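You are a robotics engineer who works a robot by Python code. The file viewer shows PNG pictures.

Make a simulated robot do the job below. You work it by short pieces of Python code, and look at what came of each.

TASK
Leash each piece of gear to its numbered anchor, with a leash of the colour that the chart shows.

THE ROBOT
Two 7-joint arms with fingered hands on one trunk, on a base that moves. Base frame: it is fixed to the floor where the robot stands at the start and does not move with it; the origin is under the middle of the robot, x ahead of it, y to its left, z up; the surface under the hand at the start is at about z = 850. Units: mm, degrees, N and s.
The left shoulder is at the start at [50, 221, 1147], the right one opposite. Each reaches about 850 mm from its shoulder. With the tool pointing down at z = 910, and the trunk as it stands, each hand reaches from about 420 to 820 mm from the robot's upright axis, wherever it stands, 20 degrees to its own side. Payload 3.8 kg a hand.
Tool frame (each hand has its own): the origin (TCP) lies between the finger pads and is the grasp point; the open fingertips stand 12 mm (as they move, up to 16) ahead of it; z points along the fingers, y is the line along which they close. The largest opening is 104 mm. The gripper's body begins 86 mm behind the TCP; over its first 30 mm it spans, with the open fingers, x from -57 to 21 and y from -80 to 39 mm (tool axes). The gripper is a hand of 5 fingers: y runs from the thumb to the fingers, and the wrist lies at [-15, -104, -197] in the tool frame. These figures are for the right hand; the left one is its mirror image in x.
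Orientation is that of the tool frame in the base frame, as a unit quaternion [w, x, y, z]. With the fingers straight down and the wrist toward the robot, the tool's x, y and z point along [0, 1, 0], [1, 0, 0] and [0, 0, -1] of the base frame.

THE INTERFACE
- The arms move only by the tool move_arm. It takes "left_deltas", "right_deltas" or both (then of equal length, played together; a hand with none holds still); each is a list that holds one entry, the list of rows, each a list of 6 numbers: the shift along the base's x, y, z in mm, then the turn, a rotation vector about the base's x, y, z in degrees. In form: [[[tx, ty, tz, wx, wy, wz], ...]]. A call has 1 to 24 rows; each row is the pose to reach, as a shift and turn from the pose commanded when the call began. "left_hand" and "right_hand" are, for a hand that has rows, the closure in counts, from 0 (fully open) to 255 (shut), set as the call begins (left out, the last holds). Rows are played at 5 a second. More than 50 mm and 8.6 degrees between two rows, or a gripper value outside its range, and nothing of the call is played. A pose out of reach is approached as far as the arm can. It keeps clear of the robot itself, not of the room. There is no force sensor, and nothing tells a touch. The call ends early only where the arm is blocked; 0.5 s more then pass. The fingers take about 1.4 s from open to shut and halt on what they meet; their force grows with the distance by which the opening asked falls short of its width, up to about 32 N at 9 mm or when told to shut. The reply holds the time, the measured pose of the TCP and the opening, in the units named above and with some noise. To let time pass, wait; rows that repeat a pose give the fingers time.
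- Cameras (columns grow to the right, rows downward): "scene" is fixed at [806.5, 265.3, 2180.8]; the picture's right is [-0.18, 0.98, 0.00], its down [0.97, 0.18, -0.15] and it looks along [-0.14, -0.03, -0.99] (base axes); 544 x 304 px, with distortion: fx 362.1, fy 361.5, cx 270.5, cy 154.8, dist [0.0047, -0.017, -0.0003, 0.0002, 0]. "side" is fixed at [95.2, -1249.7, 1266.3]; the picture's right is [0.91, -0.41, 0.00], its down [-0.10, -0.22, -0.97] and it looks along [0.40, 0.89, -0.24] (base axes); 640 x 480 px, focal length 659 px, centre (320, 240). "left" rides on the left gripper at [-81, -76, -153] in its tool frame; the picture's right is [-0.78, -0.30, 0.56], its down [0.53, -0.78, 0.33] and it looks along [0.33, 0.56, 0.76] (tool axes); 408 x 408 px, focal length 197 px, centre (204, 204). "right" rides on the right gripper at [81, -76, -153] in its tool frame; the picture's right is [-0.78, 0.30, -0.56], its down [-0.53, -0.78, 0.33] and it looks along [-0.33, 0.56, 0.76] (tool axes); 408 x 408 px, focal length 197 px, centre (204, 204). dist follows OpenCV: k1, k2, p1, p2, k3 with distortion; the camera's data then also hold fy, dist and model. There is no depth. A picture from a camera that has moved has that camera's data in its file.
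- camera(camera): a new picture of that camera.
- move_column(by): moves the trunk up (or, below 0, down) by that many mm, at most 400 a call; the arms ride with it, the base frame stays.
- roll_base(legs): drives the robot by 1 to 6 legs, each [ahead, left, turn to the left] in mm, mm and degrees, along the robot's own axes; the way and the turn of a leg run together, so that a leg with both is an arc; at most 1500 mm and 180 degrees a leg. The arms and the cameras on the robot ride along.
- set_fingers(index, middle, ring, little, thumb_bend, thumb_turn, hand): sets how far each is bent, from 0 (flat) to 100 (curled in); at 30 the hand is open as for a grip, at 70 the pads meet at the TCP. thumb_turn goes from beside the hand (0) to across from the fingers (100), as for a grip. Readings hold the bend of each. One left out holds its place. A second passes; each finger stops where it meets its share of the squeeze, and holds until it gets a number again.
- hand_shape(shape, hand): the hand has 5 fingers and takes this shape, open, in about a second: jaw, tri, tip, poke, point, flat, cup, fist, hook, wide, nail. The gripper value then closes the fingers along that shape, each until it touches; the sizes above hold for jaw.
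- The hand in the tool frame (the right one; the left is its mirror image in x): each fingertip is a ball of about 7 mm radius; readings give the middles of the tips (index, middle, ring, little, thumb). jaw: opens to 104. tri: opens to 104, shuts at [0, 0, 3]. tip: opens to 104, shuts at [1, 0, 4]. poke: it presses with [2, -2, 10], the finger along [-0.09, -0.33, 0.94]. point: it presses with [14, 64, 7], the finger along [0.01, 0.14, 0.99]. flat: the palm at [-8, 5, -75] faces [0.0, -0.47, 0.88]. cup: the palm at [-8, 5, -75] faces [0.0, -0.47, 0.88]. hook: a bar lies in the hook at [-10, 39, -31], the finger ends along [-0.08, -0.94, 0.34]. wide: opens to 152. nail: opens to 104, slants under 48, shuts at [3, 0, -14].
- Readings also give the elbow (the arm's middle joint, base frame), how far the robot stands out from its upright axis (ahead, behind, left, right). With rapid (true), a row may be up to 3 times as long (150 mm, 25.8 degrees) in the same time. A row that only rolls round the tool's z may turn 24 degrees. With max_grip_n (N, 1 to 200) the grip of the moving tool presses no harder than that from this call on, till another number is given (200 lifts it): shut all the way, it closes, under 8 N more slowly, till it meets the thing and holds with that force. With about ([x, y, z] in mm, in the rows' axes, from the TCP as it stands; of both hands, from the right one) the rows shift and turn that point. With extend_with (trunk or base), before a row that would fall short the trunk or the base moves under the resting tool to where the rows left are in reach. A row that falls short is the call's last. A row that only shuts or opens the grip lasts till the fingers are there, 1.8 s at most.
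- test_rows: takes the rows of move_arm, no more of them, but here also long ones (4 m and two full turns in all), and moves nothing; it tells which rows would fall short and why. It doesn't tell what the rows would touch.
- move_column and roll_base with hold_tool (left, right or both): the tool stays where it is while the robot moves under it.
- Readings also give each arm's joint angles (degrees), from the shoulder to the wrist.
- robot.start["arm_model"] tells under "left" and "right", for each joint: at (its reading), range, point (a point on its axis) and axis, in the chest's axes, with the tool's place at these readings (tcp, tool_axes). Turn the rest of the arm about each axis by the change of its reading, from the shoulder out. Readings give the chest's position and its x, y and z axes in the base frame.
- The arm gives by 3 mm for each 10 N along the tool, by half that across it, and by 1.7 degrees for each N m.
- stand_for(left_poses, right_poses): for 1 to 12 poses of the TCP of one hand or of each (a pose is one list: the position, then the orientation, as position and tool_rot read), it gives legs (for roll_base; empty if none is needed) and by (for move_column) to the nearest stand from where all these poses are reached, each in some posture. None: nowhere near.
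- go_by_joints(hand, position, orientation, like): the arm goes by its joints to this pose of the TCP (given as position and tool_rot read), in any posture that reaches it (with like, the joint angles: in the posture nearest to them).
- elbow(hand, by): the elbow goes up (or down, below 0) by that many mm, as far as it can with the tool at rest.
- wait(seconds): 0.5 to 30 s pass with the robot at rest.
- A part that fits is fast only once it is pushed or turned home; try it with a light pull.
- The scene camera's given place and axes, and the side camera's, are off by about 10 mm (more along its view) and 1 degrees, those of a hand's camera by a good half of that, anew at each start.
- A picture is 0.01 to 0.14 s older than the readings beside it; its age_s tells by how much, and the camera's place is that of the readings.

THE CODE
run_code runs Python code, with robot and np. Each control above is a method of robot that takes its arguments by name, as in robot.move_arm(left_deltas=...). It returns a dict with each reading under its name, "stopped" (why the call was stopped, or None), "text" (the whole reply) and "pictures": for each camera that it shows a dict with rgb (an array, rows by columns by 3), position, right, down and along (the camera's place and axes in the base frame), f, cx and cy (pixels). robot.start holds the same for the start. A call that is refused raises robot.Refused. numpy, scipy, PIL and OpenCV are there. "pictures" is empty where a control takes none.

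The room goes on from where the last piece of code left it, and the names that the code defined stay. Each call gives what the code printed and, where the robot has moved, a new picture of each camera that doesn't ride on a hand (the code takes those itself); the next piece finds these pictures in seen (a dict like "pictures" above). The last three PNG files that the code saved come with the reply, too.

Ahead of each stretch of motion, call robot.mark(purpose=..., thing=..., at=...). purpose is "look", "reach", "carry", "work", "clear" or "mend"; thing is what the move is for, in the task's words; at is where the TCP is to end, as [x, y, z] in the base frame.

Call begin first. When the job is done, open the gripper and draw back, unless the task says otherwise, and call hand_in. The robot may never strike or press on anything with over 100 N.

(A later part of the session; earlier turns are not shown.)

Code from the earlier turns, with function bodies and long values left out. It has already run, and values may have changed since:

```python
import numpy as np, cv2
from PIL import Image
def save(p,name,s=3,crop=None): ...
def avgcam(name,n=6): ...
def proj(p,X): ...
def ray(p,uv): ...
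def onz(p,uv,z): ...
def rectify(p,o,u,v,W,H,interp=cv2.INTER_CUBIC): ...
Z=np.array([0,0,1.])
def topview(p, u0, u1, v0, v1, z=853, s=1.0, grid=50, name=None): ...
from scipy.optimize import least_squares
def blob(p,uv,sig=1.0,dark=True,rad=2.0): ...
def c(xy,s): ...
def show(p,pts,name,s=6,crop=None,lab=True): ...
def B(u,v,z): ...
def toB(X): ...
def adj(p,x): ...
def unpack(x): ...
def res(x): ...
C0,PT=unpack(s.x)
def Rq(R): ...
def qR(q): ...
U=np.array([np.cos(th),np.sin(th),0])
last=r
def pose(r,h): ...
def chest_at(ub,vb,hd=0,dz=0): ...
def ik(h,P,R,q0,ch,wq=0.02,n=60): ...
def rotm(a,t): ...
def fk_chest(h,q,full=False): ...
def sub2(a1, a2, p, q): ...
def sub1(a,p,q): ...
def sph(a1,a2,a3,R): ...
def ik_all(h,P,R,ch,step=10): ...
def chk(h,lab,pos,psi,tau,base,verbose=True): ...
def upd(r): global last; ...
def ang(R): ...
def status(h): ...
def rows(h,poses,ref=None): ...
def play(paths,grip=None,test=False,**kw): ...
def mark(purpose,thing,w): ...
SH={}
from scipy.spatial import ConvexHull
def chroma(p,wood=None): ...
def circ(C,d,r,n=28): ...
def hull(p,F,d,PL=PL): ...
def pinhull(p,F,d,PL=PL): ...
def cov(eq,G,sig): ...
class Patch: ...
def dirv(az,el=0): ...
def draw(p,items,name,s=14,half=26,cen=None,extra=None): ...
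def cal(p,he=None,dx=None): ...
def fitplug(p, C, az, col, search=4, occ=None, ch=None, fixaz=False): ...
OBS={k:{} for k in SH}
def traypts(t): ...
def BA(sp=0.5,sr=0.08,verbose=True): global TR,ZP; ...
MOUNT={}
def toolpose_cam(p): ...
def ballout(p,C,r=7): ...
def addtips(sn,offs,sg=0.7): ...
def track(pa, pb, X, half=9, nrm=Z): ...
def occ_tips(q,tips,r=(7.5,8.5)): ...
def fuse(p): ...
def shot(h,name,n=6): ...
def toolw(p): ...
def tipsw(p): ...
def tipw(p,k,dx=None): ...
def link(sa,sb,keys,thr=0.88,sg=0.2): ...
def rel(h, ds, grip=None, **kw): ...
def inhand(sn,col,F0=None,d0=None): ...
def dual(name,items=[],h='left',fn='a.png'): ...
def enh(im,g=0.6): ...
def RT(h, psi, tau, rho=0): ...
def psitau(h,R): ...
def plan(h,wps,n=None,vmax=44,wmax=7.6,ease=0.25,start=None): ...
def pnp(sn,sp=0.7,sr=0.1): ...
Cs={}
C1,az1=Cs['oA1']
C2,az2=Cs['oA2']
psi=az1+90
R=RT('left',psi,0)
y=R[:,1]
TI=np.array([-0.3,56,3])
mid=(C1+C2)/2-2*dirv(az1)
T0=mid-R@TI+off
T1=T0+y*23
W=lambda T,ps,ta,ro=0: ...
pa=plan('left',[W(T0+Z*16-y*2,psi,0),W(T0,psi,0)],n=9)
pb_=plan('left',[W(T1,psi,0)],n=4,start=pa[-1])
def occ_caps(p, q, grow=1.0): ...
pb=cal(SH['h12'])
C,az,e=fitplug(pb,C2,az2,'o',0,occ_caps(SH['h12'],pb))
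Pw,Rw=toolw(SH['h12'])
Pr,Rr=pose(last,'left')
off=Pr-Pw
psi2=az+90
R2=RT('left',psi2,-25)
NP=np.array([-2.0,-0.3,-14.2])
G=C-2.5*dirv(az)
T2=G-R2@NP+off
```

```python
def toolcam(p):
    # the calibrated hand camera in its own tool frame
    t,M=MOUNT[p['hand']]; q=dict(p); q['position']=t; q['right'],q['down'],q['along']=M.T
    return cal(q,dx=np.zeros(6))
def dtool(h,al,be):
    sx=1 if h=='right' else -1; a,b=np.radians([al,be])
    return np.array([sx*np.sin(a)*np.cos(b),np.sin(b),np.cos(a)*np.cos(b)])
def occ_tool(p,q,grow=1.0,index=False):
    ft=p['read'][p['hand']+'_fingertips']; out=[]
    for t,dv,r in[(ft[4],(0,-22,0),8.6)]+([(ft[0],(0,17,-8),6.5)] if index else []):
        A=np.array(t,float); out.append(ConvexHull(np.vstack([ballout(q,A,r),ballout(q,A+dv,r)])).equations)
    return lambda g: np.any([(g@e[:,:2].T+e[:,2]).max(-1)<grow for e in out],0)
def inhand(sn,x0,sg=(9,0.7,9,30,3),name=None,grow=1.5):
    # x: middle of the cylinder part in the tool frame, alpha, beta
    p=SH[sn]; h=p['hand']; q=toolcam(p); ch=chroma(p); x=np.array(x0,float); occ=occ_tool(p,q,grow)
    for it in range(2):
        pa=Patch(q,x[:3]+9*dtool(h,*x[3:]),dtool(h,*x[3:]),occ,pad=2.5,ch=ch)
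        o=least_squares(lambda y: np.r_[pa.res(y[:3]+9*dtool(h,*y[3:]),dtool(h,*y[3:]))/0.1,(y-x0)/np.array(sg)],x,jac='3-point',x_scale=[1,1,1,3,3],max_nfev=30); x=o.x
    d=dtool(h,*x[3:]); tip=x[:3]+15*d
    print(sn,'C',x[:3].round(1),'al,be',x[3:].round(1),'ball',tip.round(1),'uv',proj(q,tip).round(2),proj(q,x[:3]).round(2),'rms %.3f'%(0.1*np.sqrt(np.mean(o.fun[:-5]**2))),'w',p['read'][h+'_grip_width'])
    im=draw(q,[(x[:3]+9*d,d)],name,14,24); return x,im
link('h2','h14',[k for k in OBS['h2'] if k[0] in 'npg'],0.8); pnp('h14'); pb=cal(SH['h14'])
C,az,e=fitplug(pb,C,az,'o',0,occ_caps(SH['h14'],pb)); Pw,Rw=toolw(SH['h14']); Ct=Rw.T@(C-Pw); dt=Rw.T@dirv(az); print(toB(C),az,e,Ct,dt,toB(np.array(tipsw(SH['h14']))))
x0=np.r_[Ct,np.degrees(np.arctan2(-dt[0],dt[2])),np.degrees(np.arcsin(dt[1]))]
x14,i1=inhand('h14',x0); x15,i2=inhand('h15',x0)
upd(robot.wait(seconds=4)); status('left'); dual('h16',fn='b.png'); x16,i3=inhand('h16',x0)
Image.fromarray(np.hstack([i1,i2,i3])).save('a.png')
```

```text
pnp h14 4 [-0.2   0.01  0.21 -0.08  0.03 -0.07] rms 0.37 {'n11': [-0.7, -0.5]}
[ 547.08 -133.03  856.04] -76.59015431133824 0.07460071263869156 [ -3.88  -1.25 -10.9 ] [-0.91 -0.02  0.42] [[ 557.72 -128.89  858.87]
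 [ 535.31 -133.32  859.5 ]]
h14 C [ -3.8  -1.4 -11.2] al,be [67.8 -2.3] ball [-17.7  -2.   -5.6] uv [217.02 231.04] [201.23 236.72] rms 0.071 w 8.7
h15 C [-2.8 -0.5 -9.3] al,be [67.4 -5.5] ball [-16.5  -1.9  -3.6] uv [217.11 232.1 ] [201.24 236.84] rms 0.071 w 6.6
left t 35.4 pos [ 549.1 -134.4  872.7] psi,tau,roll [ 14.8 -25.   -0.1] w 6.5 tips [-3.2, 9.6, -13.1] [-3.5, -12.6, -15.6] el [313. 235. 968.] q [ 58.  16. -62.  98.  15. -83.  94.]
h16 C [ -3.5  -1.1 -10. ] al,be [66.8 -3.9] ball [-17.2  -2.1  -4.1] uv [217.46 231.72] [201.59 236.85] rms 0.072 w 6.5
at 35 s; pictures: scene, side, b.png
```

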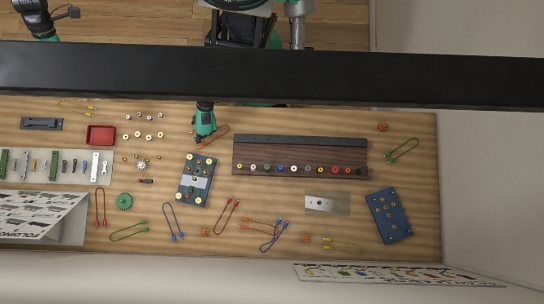

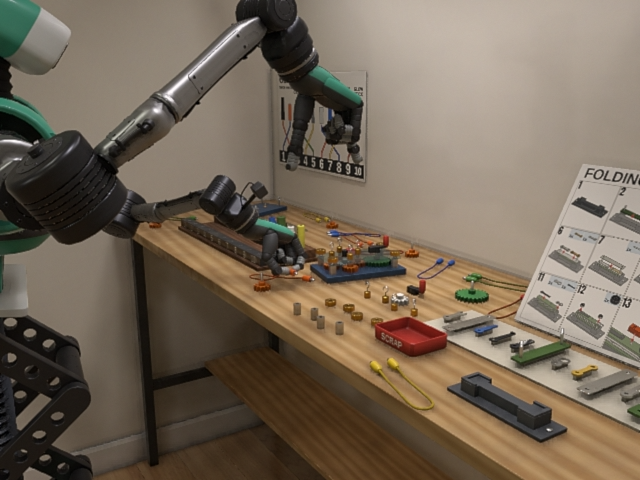

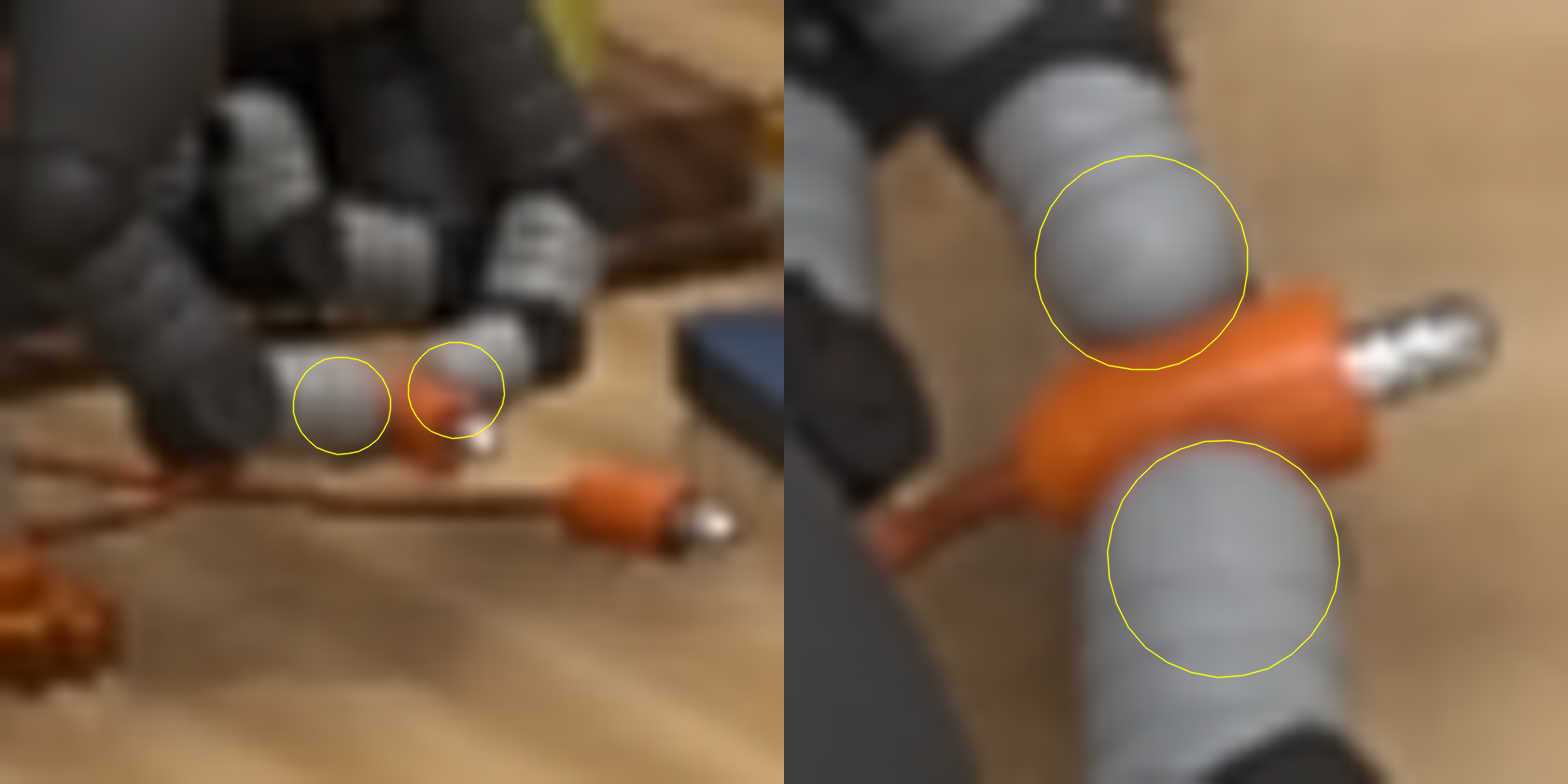

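```python
XH=x16.copy()
wp=[(556,-118,980,12,-25),(560,-100,1130,8,-22),(550,-70,1205,2,-18),(500,80,1212,-10,-12),(485,250,1180,-22,-5)]
pa=plan('left',wp,n=24,ease=0.22)
wp2=[(485,285,1115,-30,2),(495,345,1040,-48,22),(530,400,975,-70,50),(565,428,935,-82,66)]
pb_=plan('left',wp2,n=22,start=pa[-1]); print(len(pa),len(pb_))
if play({'left':pa+pb_},test=True):
    play({'left':pa}); status('left')
    p=shot('left','h17'); save(p,'a.png',3); x17,im=inhand('h17',XH)
```

```text
24 22
46 rows: every row is in reach
left t 40.5 pos [ 483.9  251.4 1179.6] psi,tau,roll [-21.6  -5.2   0.1] w 6.0 tips [-3.2, 9.6, -13.1] [-3.5, -12.6, -15.6] el [ 211.  475. 1154.] q [ 87.  75. -36. 110.  94. -95.  22.]
h17 C [-3.7 -1.1 -9.2] al,be [65.1 -0.2] ball [-17.3  -1.2  -2.9] uv [217.88 231.12] [202.31 236.94] rms 0.092 w 6.0
at 42 s; pictures: scene, side, a.png
```

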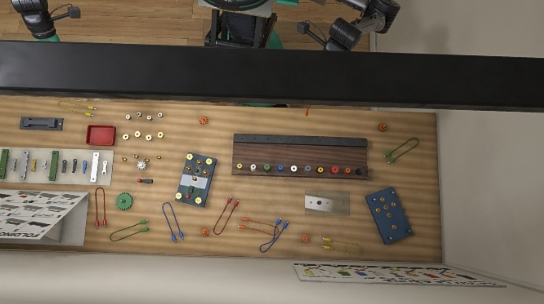

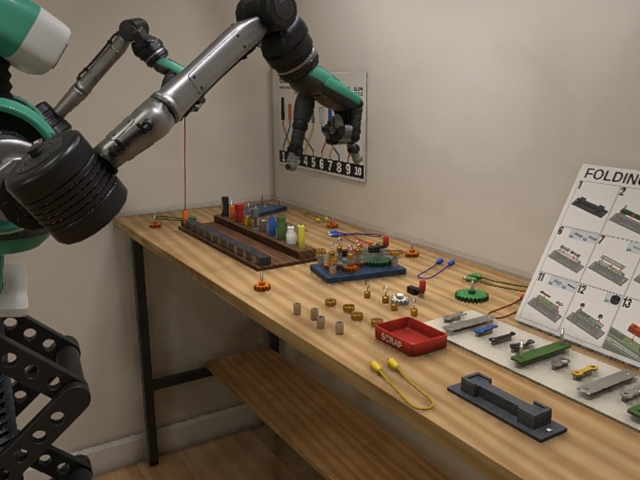

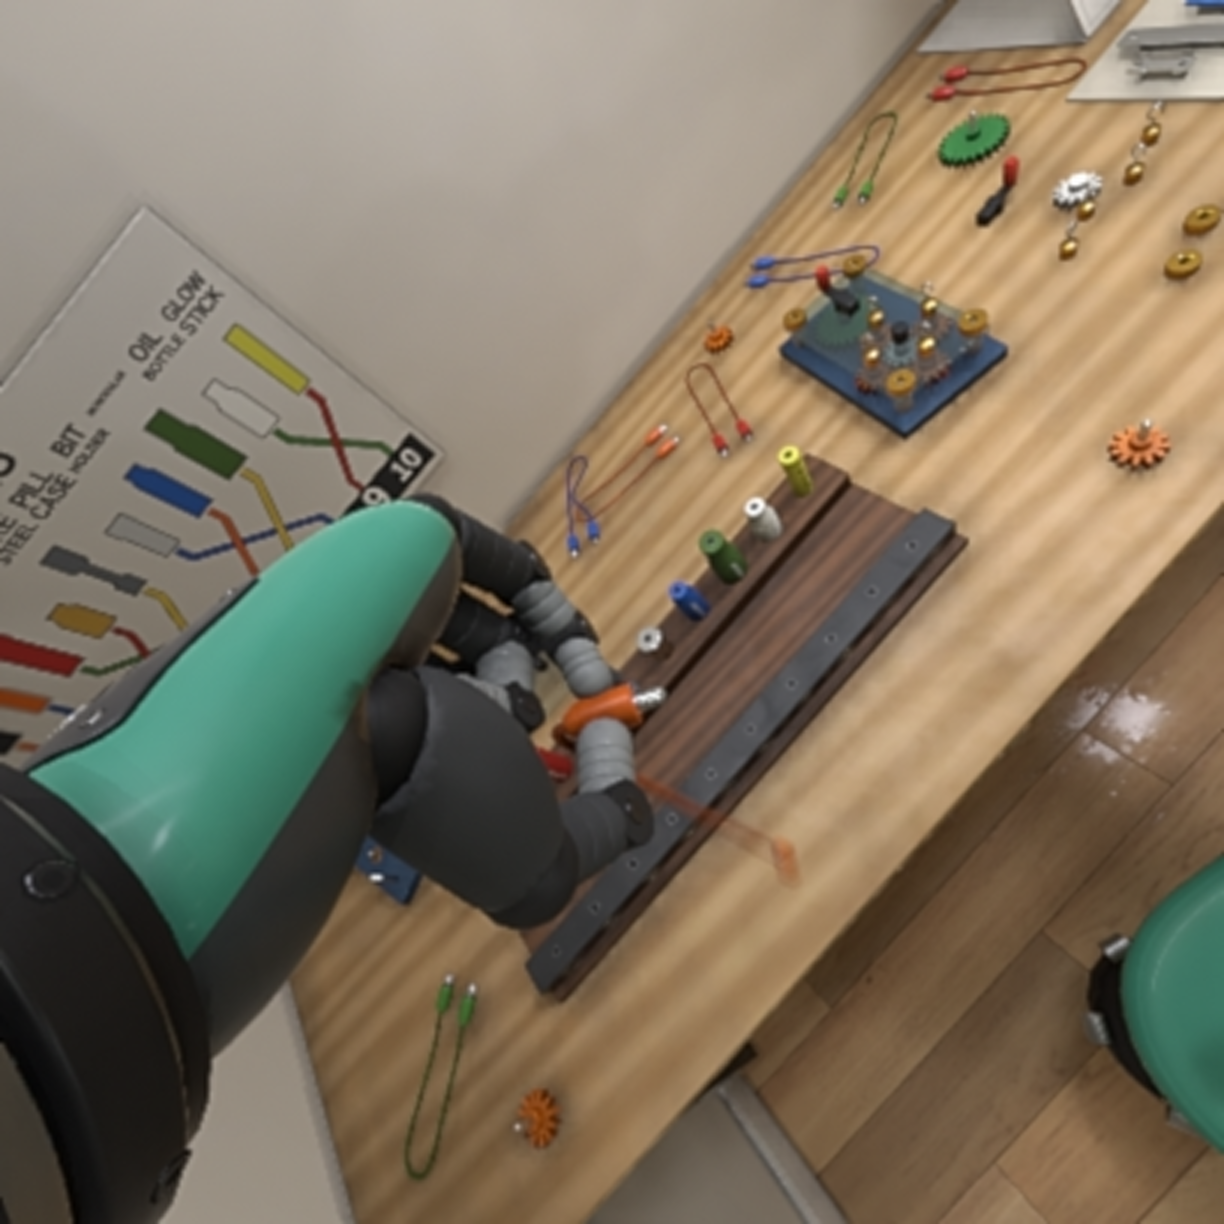

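```python
def findholes(sn,keys,rad=2.5,sg=0.2):
    p=SH[sn]; q=cal(p); OBS.setdefault(sn,{})
    for k in keys:
        uv=proj(q,PT[k]); sc=q['f']/((PT[k]-q['position'])@q['along'])
        if 11<uv.min() and uv.max()<396: OBS[sn][k]=(blob(p,uv,max(0.7,1.9*sc),True,rad),sg)
findholes('h17','a1 a2 a3 a4 a5 a6 a7 a8 a9 a10 g6 g7 g8 g9 g10'.split())
show(SH['h17'],{k:v[0] for k,v in OBS['h17'].items()},'b.png',6,(170,140,330,335))
BA(0.6,0.07)
sd=seen['side']; save(sd,'a.png',8,(150,150,230,250))
Sc=cal(dict(sd,hand='side')); P,R=pose(last,'left'); top=P+R@(XH[:3]-18*dtool('left',*XH[3:]))
print(toB(top),[ (z,proj(Sc,np.r_[top[:2],z]).round(1).tolist()) for z in(850,870,890,910,930)])
```

```text
left [-0.41  1.25 -1.26  0.08  0.1   0.4 ] +- [0.49 0.6  1.04 0.11 0.08 0.07]
right [1.21 3.17 5.66 0.38 0.23 0.15] +- [0.76 0.79 1.06 0.1  0.11 0.09]
scene [ -5.35  -2.51 -11.51   0.69   0.58   0.36] +- [4.23 5.52 2.01 0.24 0.18 0.08]
side [ 1.64  0.86 -2.24 -0.16 -0.36  0.16] +- [2.29 2.19 3.88 0.08 0.09 0.11]
tray [562.69 258.86] 7.82 [ 48.11 110.23 879.1  934.3  916.28 929.12 904.89 932.96 910.66 926.14 935.27 919.37 931.51] sd [0.71 0.63 0.   0.07 0.28 1.26] ZP 856.06 +- 1.26 rms 0.517381561387936
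s0_scene None rms 0.21 {'rA1': [-0.7, 0.1], 'oB1': [0.2, -0.7]}
s0_side None rms 0.19 {}
s0_left [ 0.22  0.29 -0.39  0.02  0.02  0.03] rms 0.17 {}
s0_right [ 0.15 -0.1  -0.08 -0.03 -0.01  0.04] rms 0.19 {'gB1': [0.0, -0.7]}
h1 [-0.14  0.27  0.07  0.04  0.01  0.11] rms 0.14 {}
h1r [-0.14 -0.01  0.02  0.03  0.01 -0.04] rms 0.21 {'ti': [-0.5, -0.7]}
h2 [-0.23  0.37  0.82  0.01 -0.02 -0.  ] rms 0.04 {}
h3 [ 0.02  0.02 -0.7  -0.01  0.06  0.04] rms 0.07 {}
h7 [-0.15 -0.62 -0.02  0.01 -0.   -0.04] rms 0.06 {}
h8 [-0.35  0.07  0.94 -0.03 -0.02  0.02] rms 0.06 {}
h11 [ 0.83 -0.39 -0.23  0.02 -0.05 -0.04] rms 0.05 {}
h12 [ 0.35  0.23 -0.3  -0.02 -0.    0.01] rms 0.07 {}
h14 [-0.31 -0.11  0.09 -0.03  0.01 -0.02] rms 0.15 {}
h17 [-0.01 -0.19  0.21  0.   -0.01 -0.07] rms 0.10 {}
[ 489.47  264.8  1195.45] [(850, [192.3, 249.5]), (870, [191.9, 241.7]), (890, [191.5, 233.9]), (910, [191.1, 226.0]), (930, [190.7, 218.1])]
at 42 s; pictures: b.png, a.png
```

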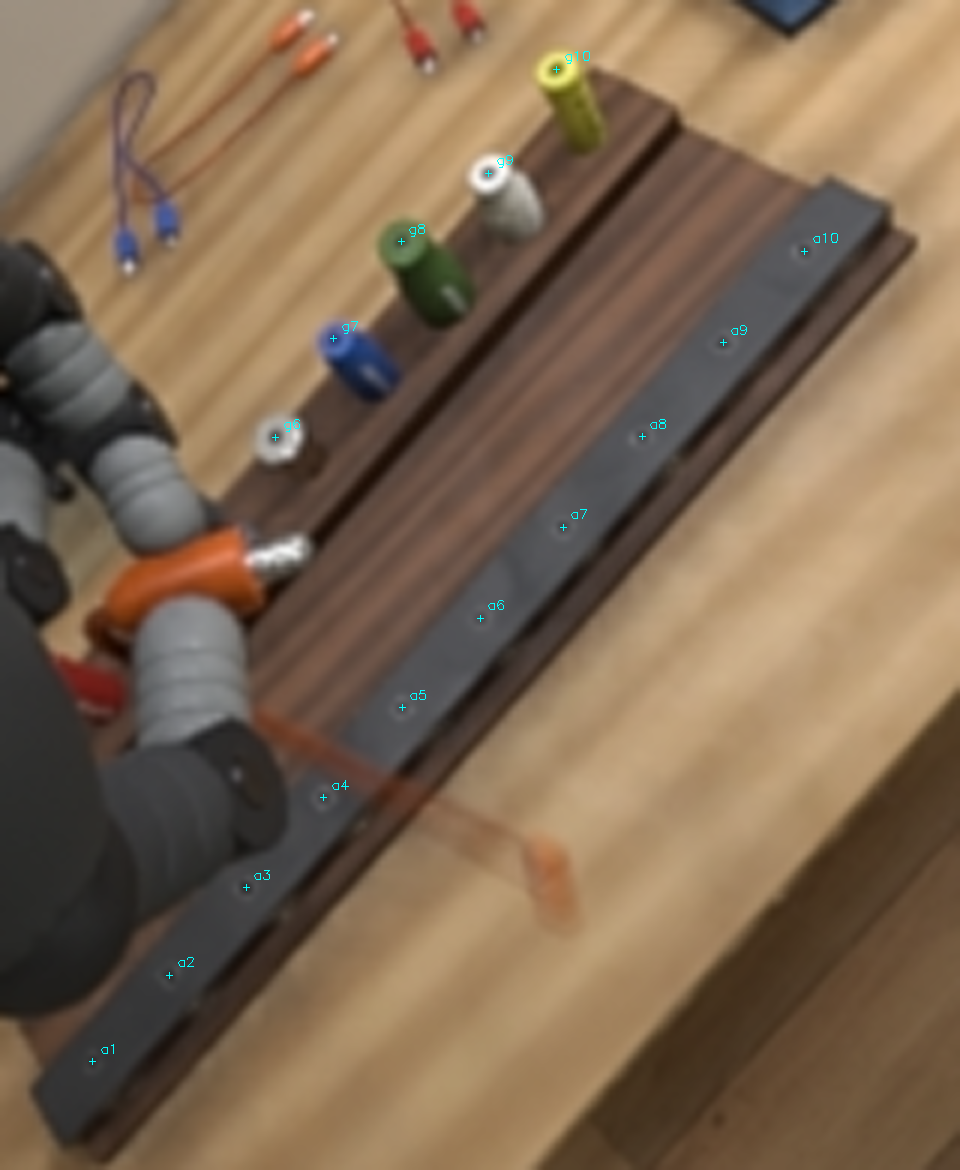

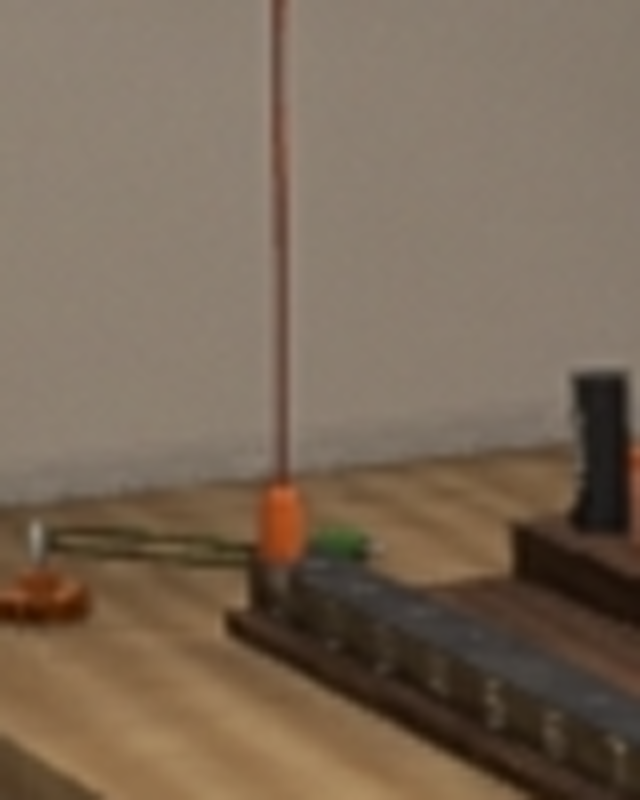

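```python
XH=np.array([-3.6,-1.1,-9.8,66,-2.])
def pose_for(h,X,tipw_,psi,extra_tau=0):
    # TCP waypoint that puts the pin's tip at tipw_ with the plug upright
    d=dtool(h,*X[3:]); tau=X[3]+extra_tau; rho=X[4]
    R=RT(h,psi,tau,rho)
    o=least_squares(lambda y:(RT(h,psi,y[0],y[1])@d+Z),[tau,rho]); tau,rho=o.x; tau+=extra_tau; R=RT(h,psi,tau,rho)
    return tuple(toB(tipw_-R@(X[:3]+18*d)))+(psi,tau,rho)
hv=pose_for('left',XH,PT['a2']+Z*32,-80); print(np.round(hv,1))
wp2=[(479,262,1122,-26,0),(480,308,1085,-34,6),(490,358,1040,-50,24),(532,406,975,-71,52),hv]
pb_=plan('left',wp2,n=24,ease=0.2)
if play({'left':pb_},test=True):
    play({'left':pb_}); status('left')
    p=shot('left','h18'); save(p,'a.png',3); x18,im=inhand('h18',XH,name='b.png')
```

```text
[573.4 427.9 928.4 -80.   66.   -2. ]
24 rows: every row is in reach
left t 48.2 pos [574.4 428.2 929.7] psi,tau,roll [-80.2  66.2  -1.9] w 6.7 tips [-4.0, 9.5, -13.8] [-3.0, -12.0, -14.2] el [  60.  499. 1090.] q [ 128.  110. -132.  101.  151.  -26. -153.]
h18 C [-27.7 -17.8 -65.7] al,be [62.8 -2.5] ball [-41.  -18.4 -58.8] uv [211.55 215.21] [187.58 222.7 ] rms 0.647 w 6.7
at 48 s; pictures: scene, side, a.png, b.png
```

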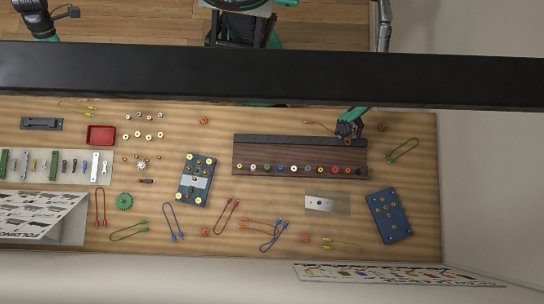

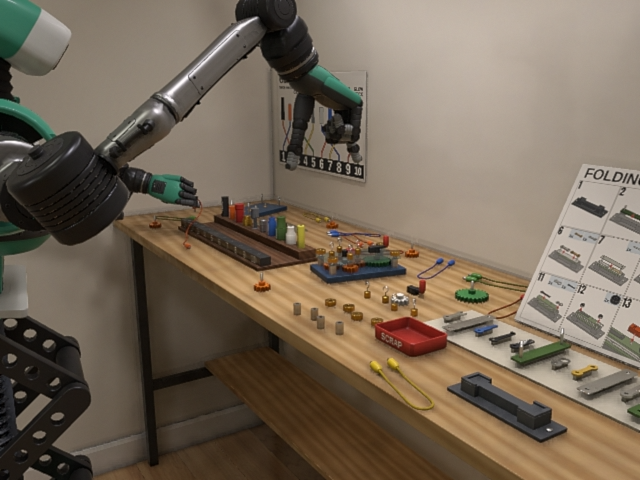

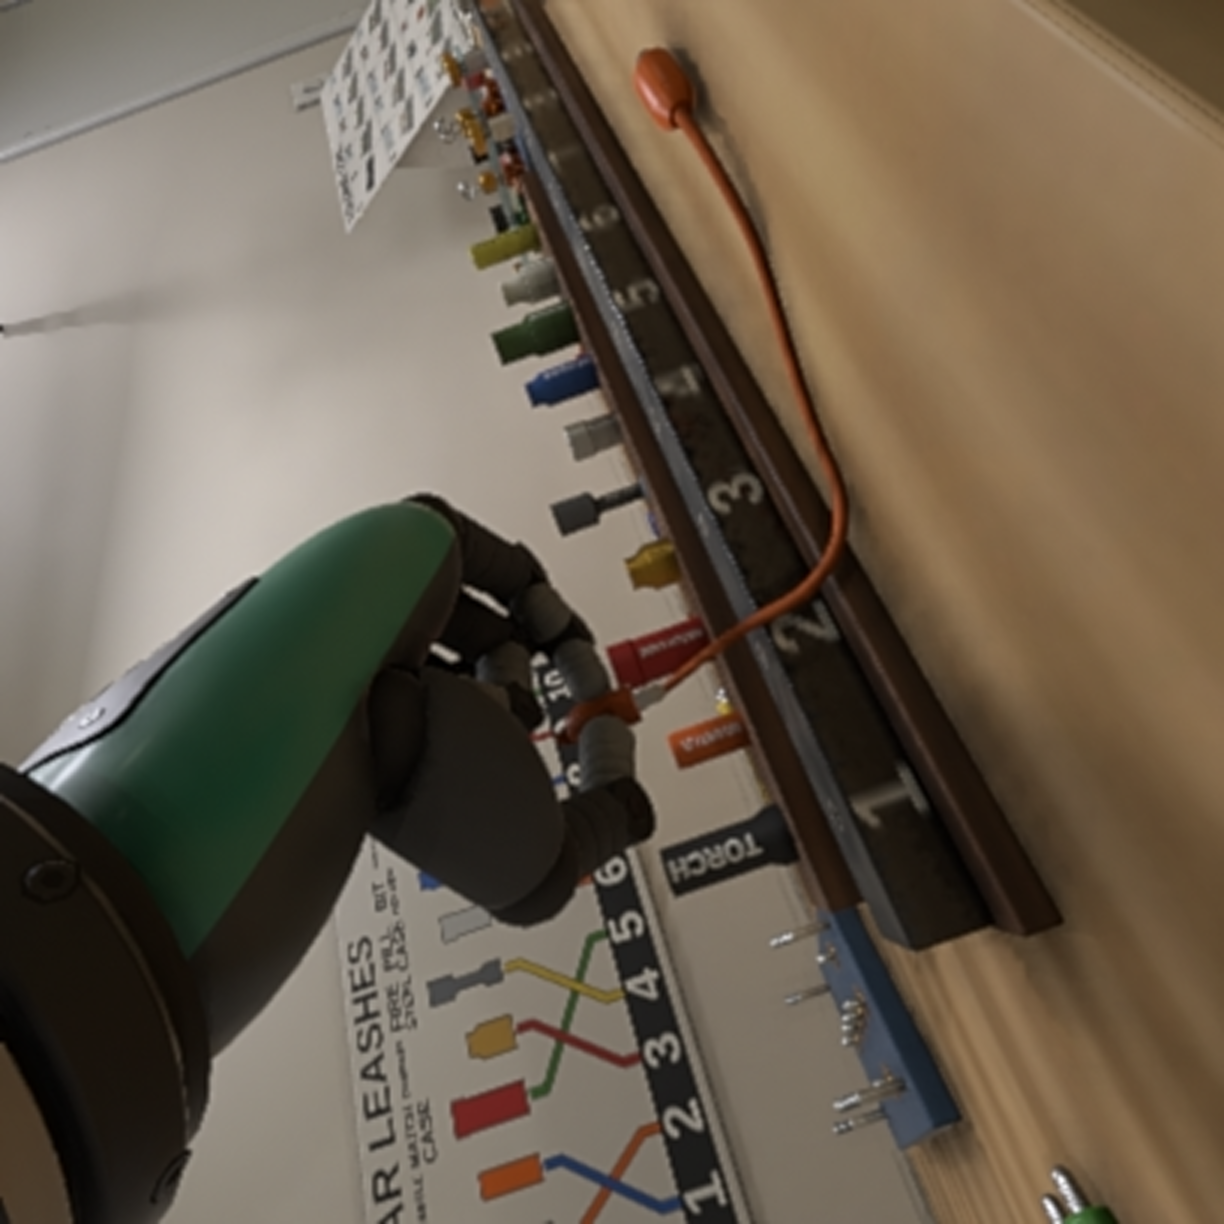

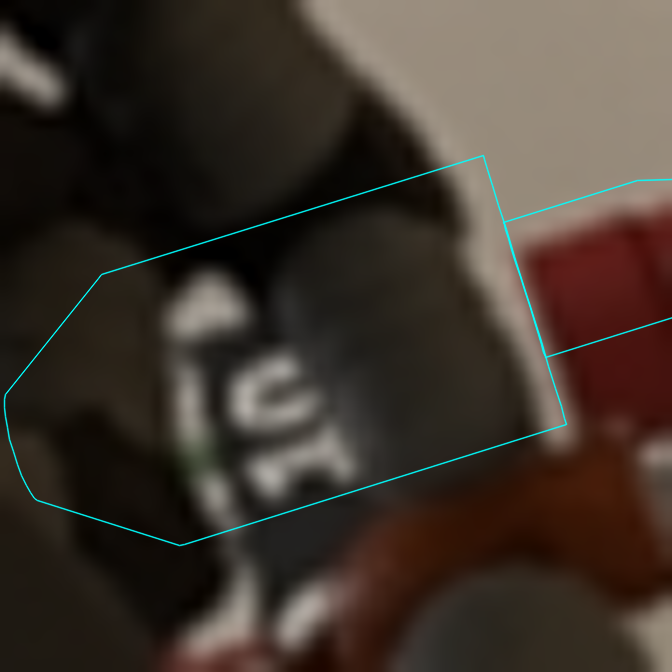

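```python
def upright(p,cen,half=60,s=8,name=None,pts=None,polys=None,g=0.6):
    # a virtual level camera at the same place, looking at cen
    a=cen-p['position']; D=np.linalg.norm(a); a/=D; r=np.cross(a,Z); r/=np.linalg.norm(r); dn=np.cross(a,r)
    hw,hh=(half,half) if np.isscalar(half) else half
    im=enh(rectify(p,cen-r*hw-dn*hh,r/s,dn/s,int(2*hw*s),int(2*hh*s)),g)
    q=dict(position=p['position'],right=r,down=dn,along=a,f=D*s,cx=hw*s,cy=hh*s)
    for k,v in (pts or {}).items():
        x,y=proj(q,v); cv2.drawMarker(im,(int(round(x)),int(round(y))),(0,255,255),cv2.MARKER_CROSS,7,1); cv2.putText(im,k,(int(x)+6,int(y)-6),0,0.4,(0,255,255),1)
    for f_ in (polys or []): cv2.polylines(im,[np.round(f_(q)).astype(np.int32)],True,(0,255,255),1,cv2.LINE_AA)
    if name: Image.fromarray(im).save(name)
    return im,q
def heldw(p,X):
    P,R=toolw(p); d=R@dtool(p['hand'],*X[3:]); return P+R@X[:3]+9*d,d
def plugpolys(F,d): return [lambda q:hull(q,F,d)[0],lambda q:pinhull(q,F,d)[0]]
p=shot('left','h18',16); q=cal(p); F,d=heldw(p,XH)
upright(q,PT['a2']+Z*20,(90,55),9,'a.png',{k:PT[k] for k in 'a1 a2 a3 a4 g1 g2 g3 g4 g5'.split()},plugpolys(F,d))
Sx=cal(dict(avgcam('side',16),hand='side')); Sc=cal(dict(avgcam('scene',16),hand='scene'))
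i1,_=upright(Sx,PT['a2']+Z*20,(70,60),6,None,{k:PT[k] for k in 'a1 a2 a3'.split()},plugpolys(F,d))
Image.fromarray(i1).save('b.png')
topview(Sc,420,720,200,540,z=870,s=3.5,name='c.png');
```

```text
at 48 s; pictures: a.png, b.png, c.png
```

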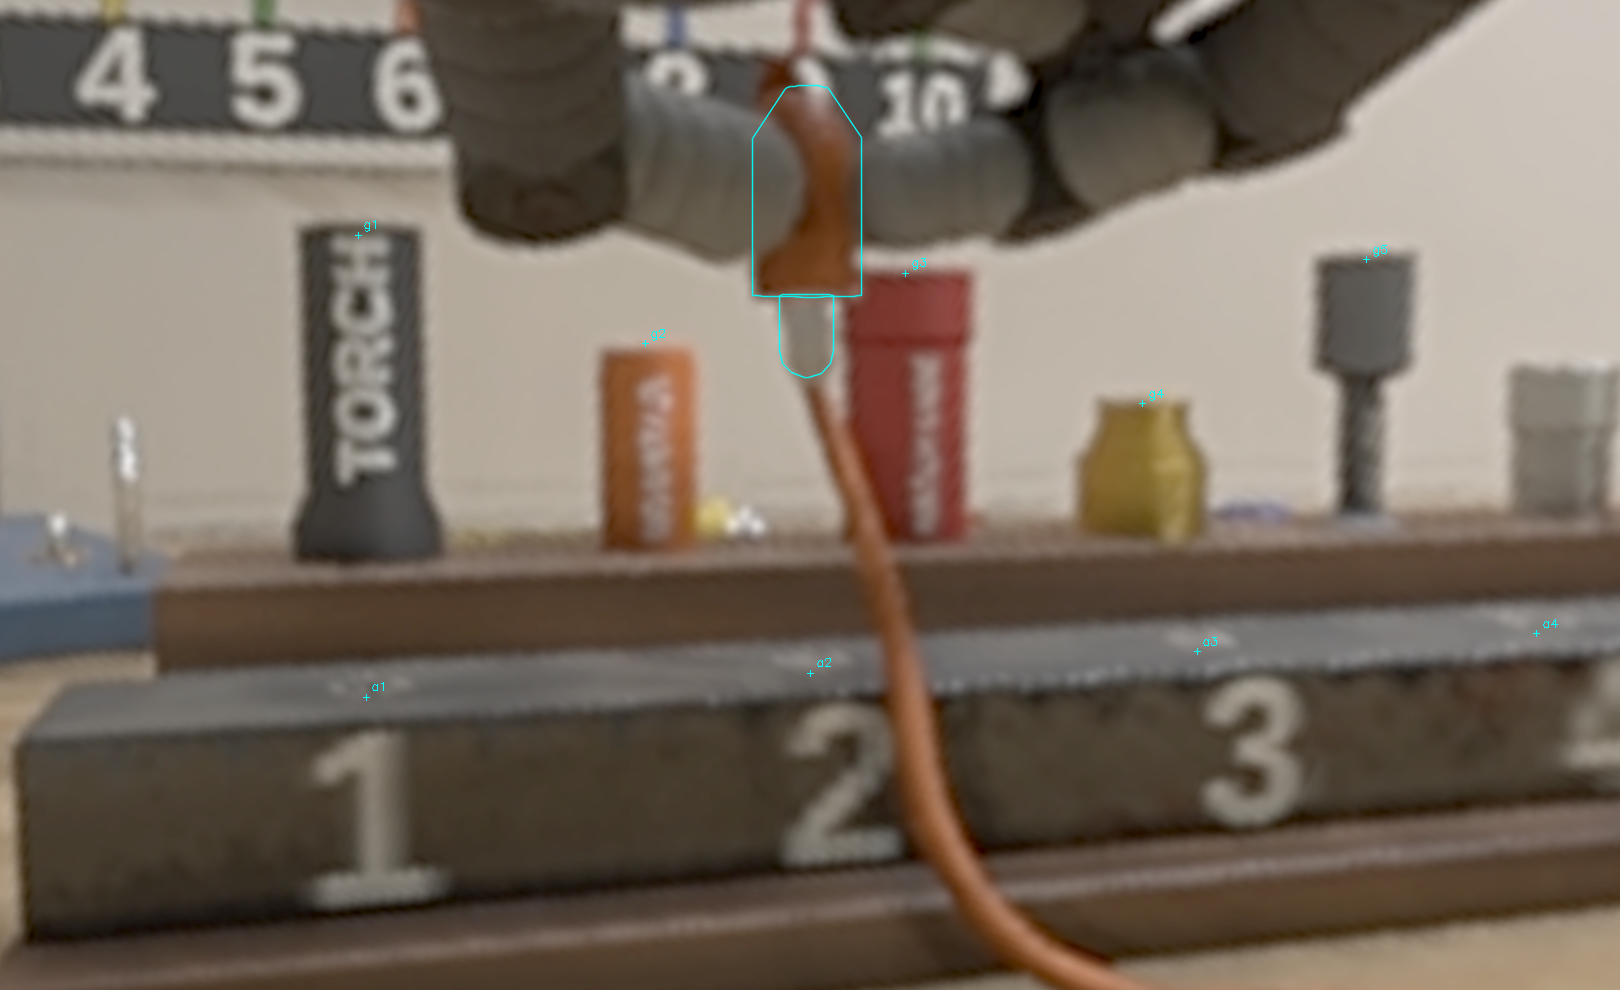

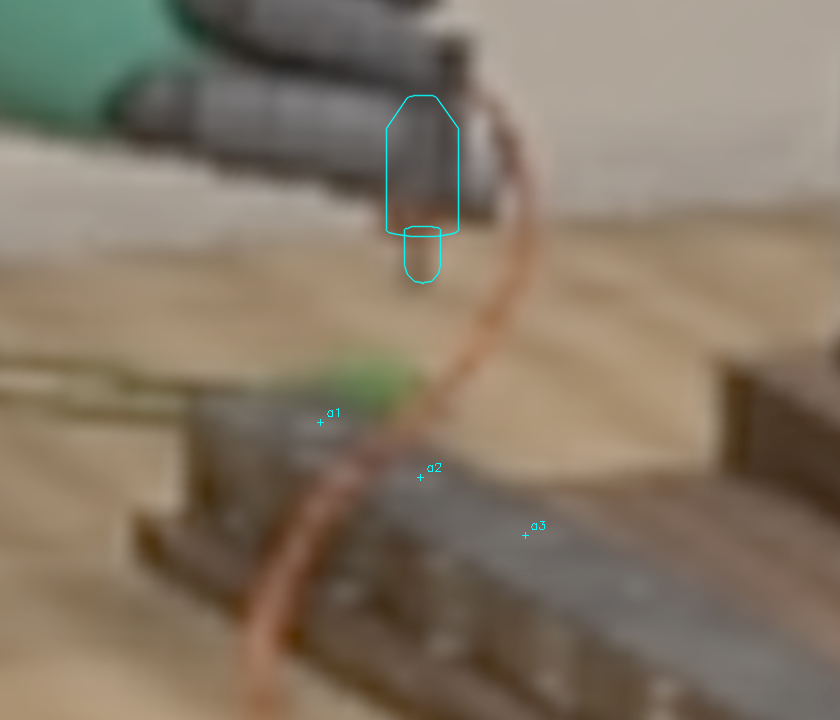

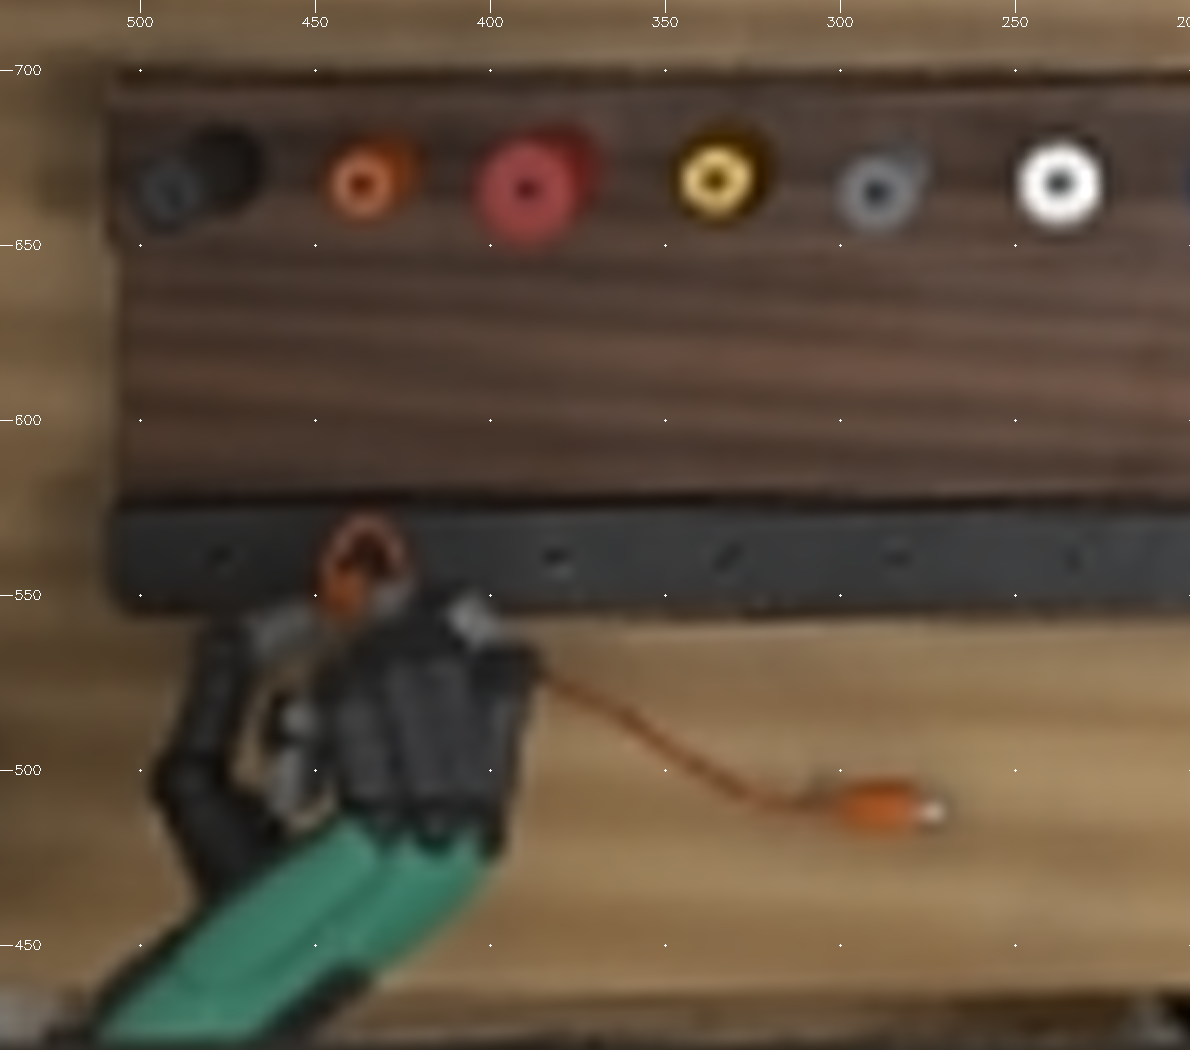

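```python
def pick(sn,vq,pts,sg=0.25):
    q=cal(SH[sn]); OBS.setdefault(sn,{})
    for k,uv in pts.items(): OBS[sn][k]=(proj(q,vq['position']+100*ray(vq,uv)),sg)
_,vq=upright(q,PT['a2']+Z*20,(90,55),9)
pick('h18',vq,dict(a1=(370,684),a2=(812,659),a3=(1200,637),a4=(1537,618),g1=(360,232),g2=(647,347),g3=(910,275),g4=(1143,401),g5=(1366,259)))
for k in('h7','h8','h11','h12','h14'): OBS.pop(k,None)
BA(0.6,0.07)
def goto_tip(h,sn,X,tipw_,psi,n=3,via=None,**kw):
    Pw,Rw=toolw(SH[sn]); Pr,Rr=pose(last,h)
    w=pose_for(h,X,tipw_,psi); P=B(*w[:3]); R=RT(h,*w[3:])
    dR=R@Rw.T; P2=Pr+(P-Pw); R2=dR@Rr
    w2=tuple(toB(P2))+psitau(h,R2); print('move',toB(P-Pw).round(2),'turn %.2f'%ang(dR))
    wps=[w2] if via is None else [tuple(np.r_[toB(P2+via),w2[3:]]),w2]
    return play({h:plan(h,wps,n=n)},**kw)
goto_tip('left','h18',XH,PT['a2']+Z*3.5+U*0.5,-80,n=4); status('left')
def look(h,sn,key,X,n=12,names=None):
    p=shot(h,sn,n); q=cal(p); F,d=heldw(p,X); i=int(key[1:])
    ks=[c_+str(j) for c_ in 'ag' for j in range(max(1,i-2),min(10,i+2)+1)]
    i0,vq=upright(q,PT[key]+Z*8,(60,36),10,None,{k:PT[k] for k in ks},plugpolys(F,d))
    Sx=cal(dict(avgcam('side',n),hand='side')); SH[sn+'_side']=Sx
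    i1,_=upright(Sx,PT[key]+Z*8,(30,36),10,None,{key:PT[key]},plugpolys(F,d))
    Image.fromarray(np.hstack([i0,i1])).save('a.png'); print('tip-hole',toB(F+9*d-PT[key]).round(2)); return vq
vq=look('left','h19','a2',XH)
```

```text
left [-0.51  0.88 -2.17  0.06  0.07  0.42] +- [0.53 0.56 0.69 0.1  0.08 0.07]
right [1.49 2.97 4.98 0.37 0.21 0.17] +- [0.75 0.75 0.89 0.1  0.11 0.09]
scene [ -6.35  -1.49 -11.55   0.76   0.62   0.38] +- [4.3  5.45 1.9  0.24 0.18 0.08]
side [ 0.83 -0.42 -1.42 -0.18 -0.35  0.16] +- [2.2  2.1  3.81 0.08 0.09 0.11]
tray [562.27 258.69] 7.81 [ 48.08 110.3  880.44 934.89 915.86 929.06 905.4  933.2  911.62 927.09 936.32 920.43 932.45] sd [0.59 0.42 0.   0.06 0.26 0.65] ZP 857.15 +- 0.89 rms 0.538835180147883
s0_scene None rms 0.21 {'oB1': [0.2, -0.7]}
s0_side None rms 0.23 {}
s0_left [ 0.29  0.25 -0.51 -0.01  0.03  0.04] rms 0.20 {}
s0_right [ 0.1  -0.19  0.   -0.04 -0.01  0.03] rms 0.19 {'gB1': [0.0, -0.7]}
h1 [-0.17  0.04  0.15  0.04  0.    0.08] rms 0.13 {}
h1r [-0.12  0.09 -0.06  0.04  0.01 -0.03] rms 0.19 {}
h2 [-0.26  0.22  0.87 -0.01 -0.04 -0.02] rms 0.04 {}
h3 [-0.04 -0.05 -0.62 -0.03  0.03  0.02] rms 0.03 {}
h17 [-0.   -0.32  0.2  -0.01 -0.01 -0.07] rms 0.09 {}
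h18 [ 0.08  0.1  -0.16  0.05 -0.02  0.  ] rms 0.17 {}
move [ -0.45  -0.62 -28.16] turn 0.28
left t 49.2 pos [573.5 426.8 900.8] psi,tau,roll [-80.2  65.7  -1.9] w 6.0 tips [-4.0, 9.5, -13.8] [-3.0, -12.0, -14.2] el [  65.  496. 1066.] q [ 138.  112. -142.  100.  147.  -26. -154.]
tip-hole [ 0.26 -0.89  2.72]
at 49 s; pictures: scene, side, a.png
```

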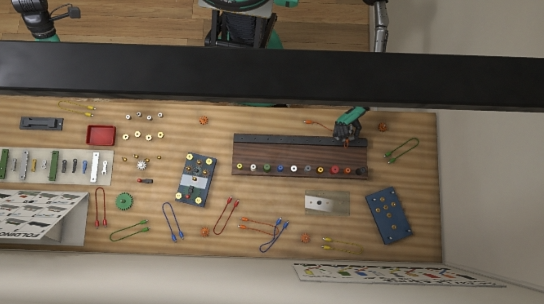

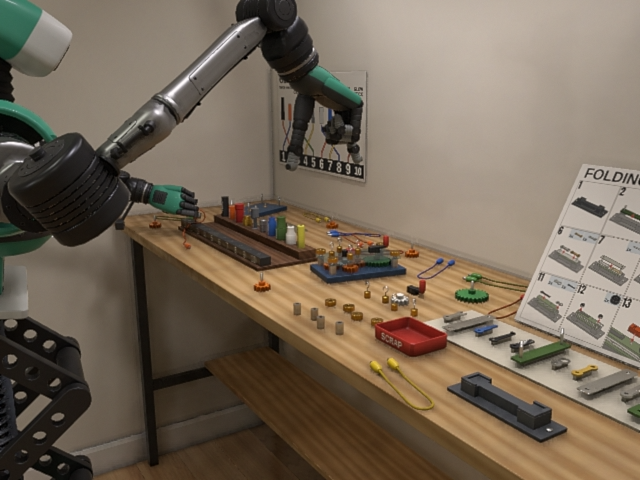

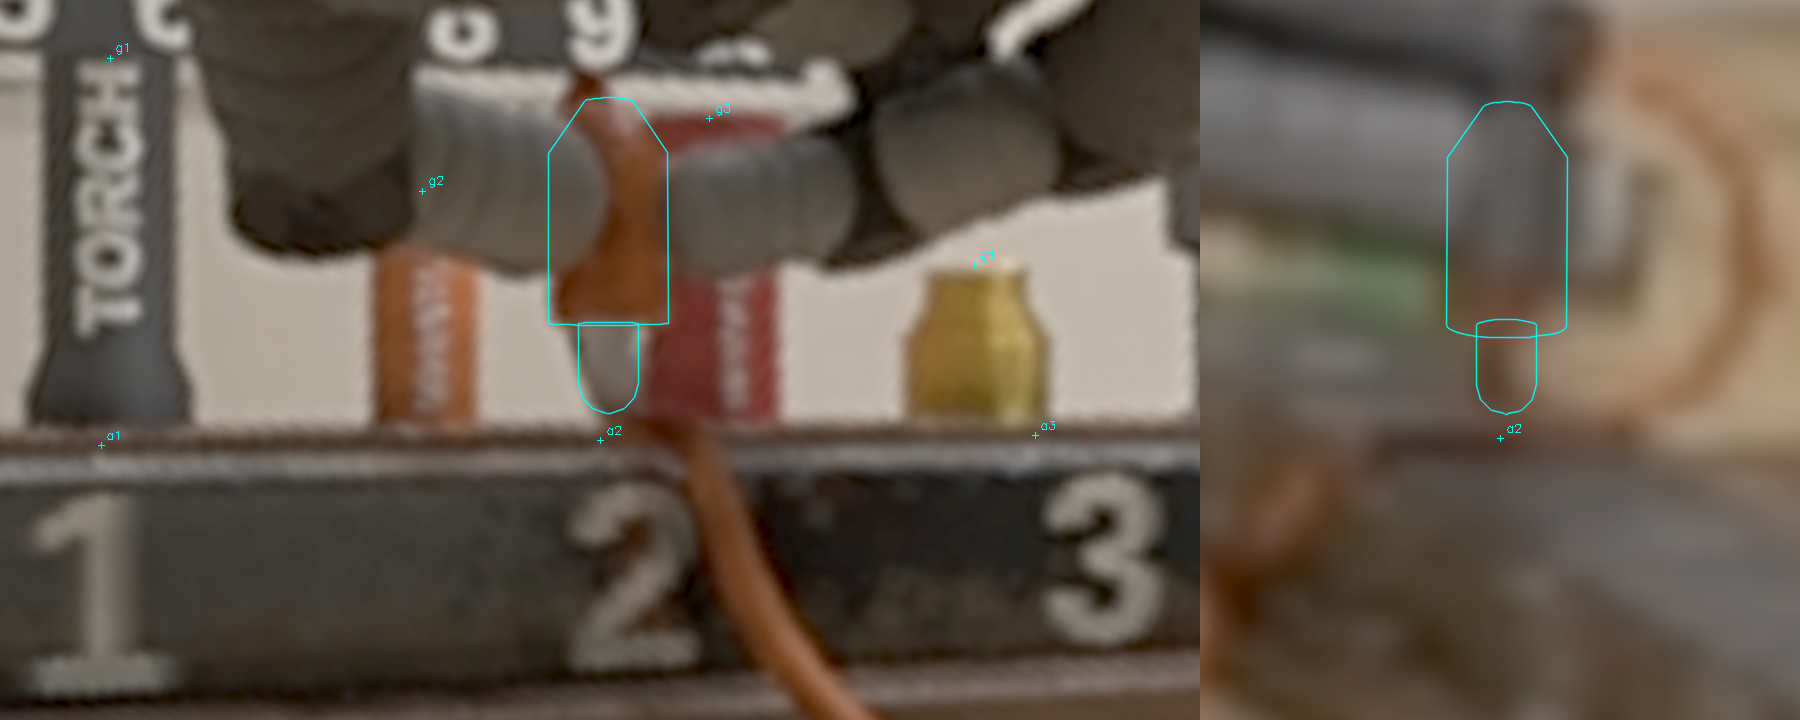

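```python
P,R=pose(last,'left'); b=toB(P); o_=psitau('left',R)
mark('mend','orange leash cord',tuple(b))
wp=[tuple(b+d_)+o_ for d_ in [(2,-10,28),(8,-42,30),(12,-52,8),(6,-28,2),(0,0.8,1)]]
play({'left':plan('left',wp,n=13)}); status('left')
vq=look('left','h20','a2',XH)
Sc=cal(dict(avgcam('scene',12),hand='scene')); topview(Sc,420,720,200,540,z=880,s=3,name='c.png');
```

```text
left t 52.1 pos [573.8 427.9 902.1] psi,tau,roll [-80.2  65.8  -1.9] w 5.9 tips [-4.0, 9.5, -13.8] [-3.0, -12.0, -14.2] el [  60.  490. 1058.] q [ 142.  114. -144.   99.  141.  -28. -150.]
tip-hole [0.29 0.39 4.13]
at 52 s; pictures: scene, side, a.png, c.png
```

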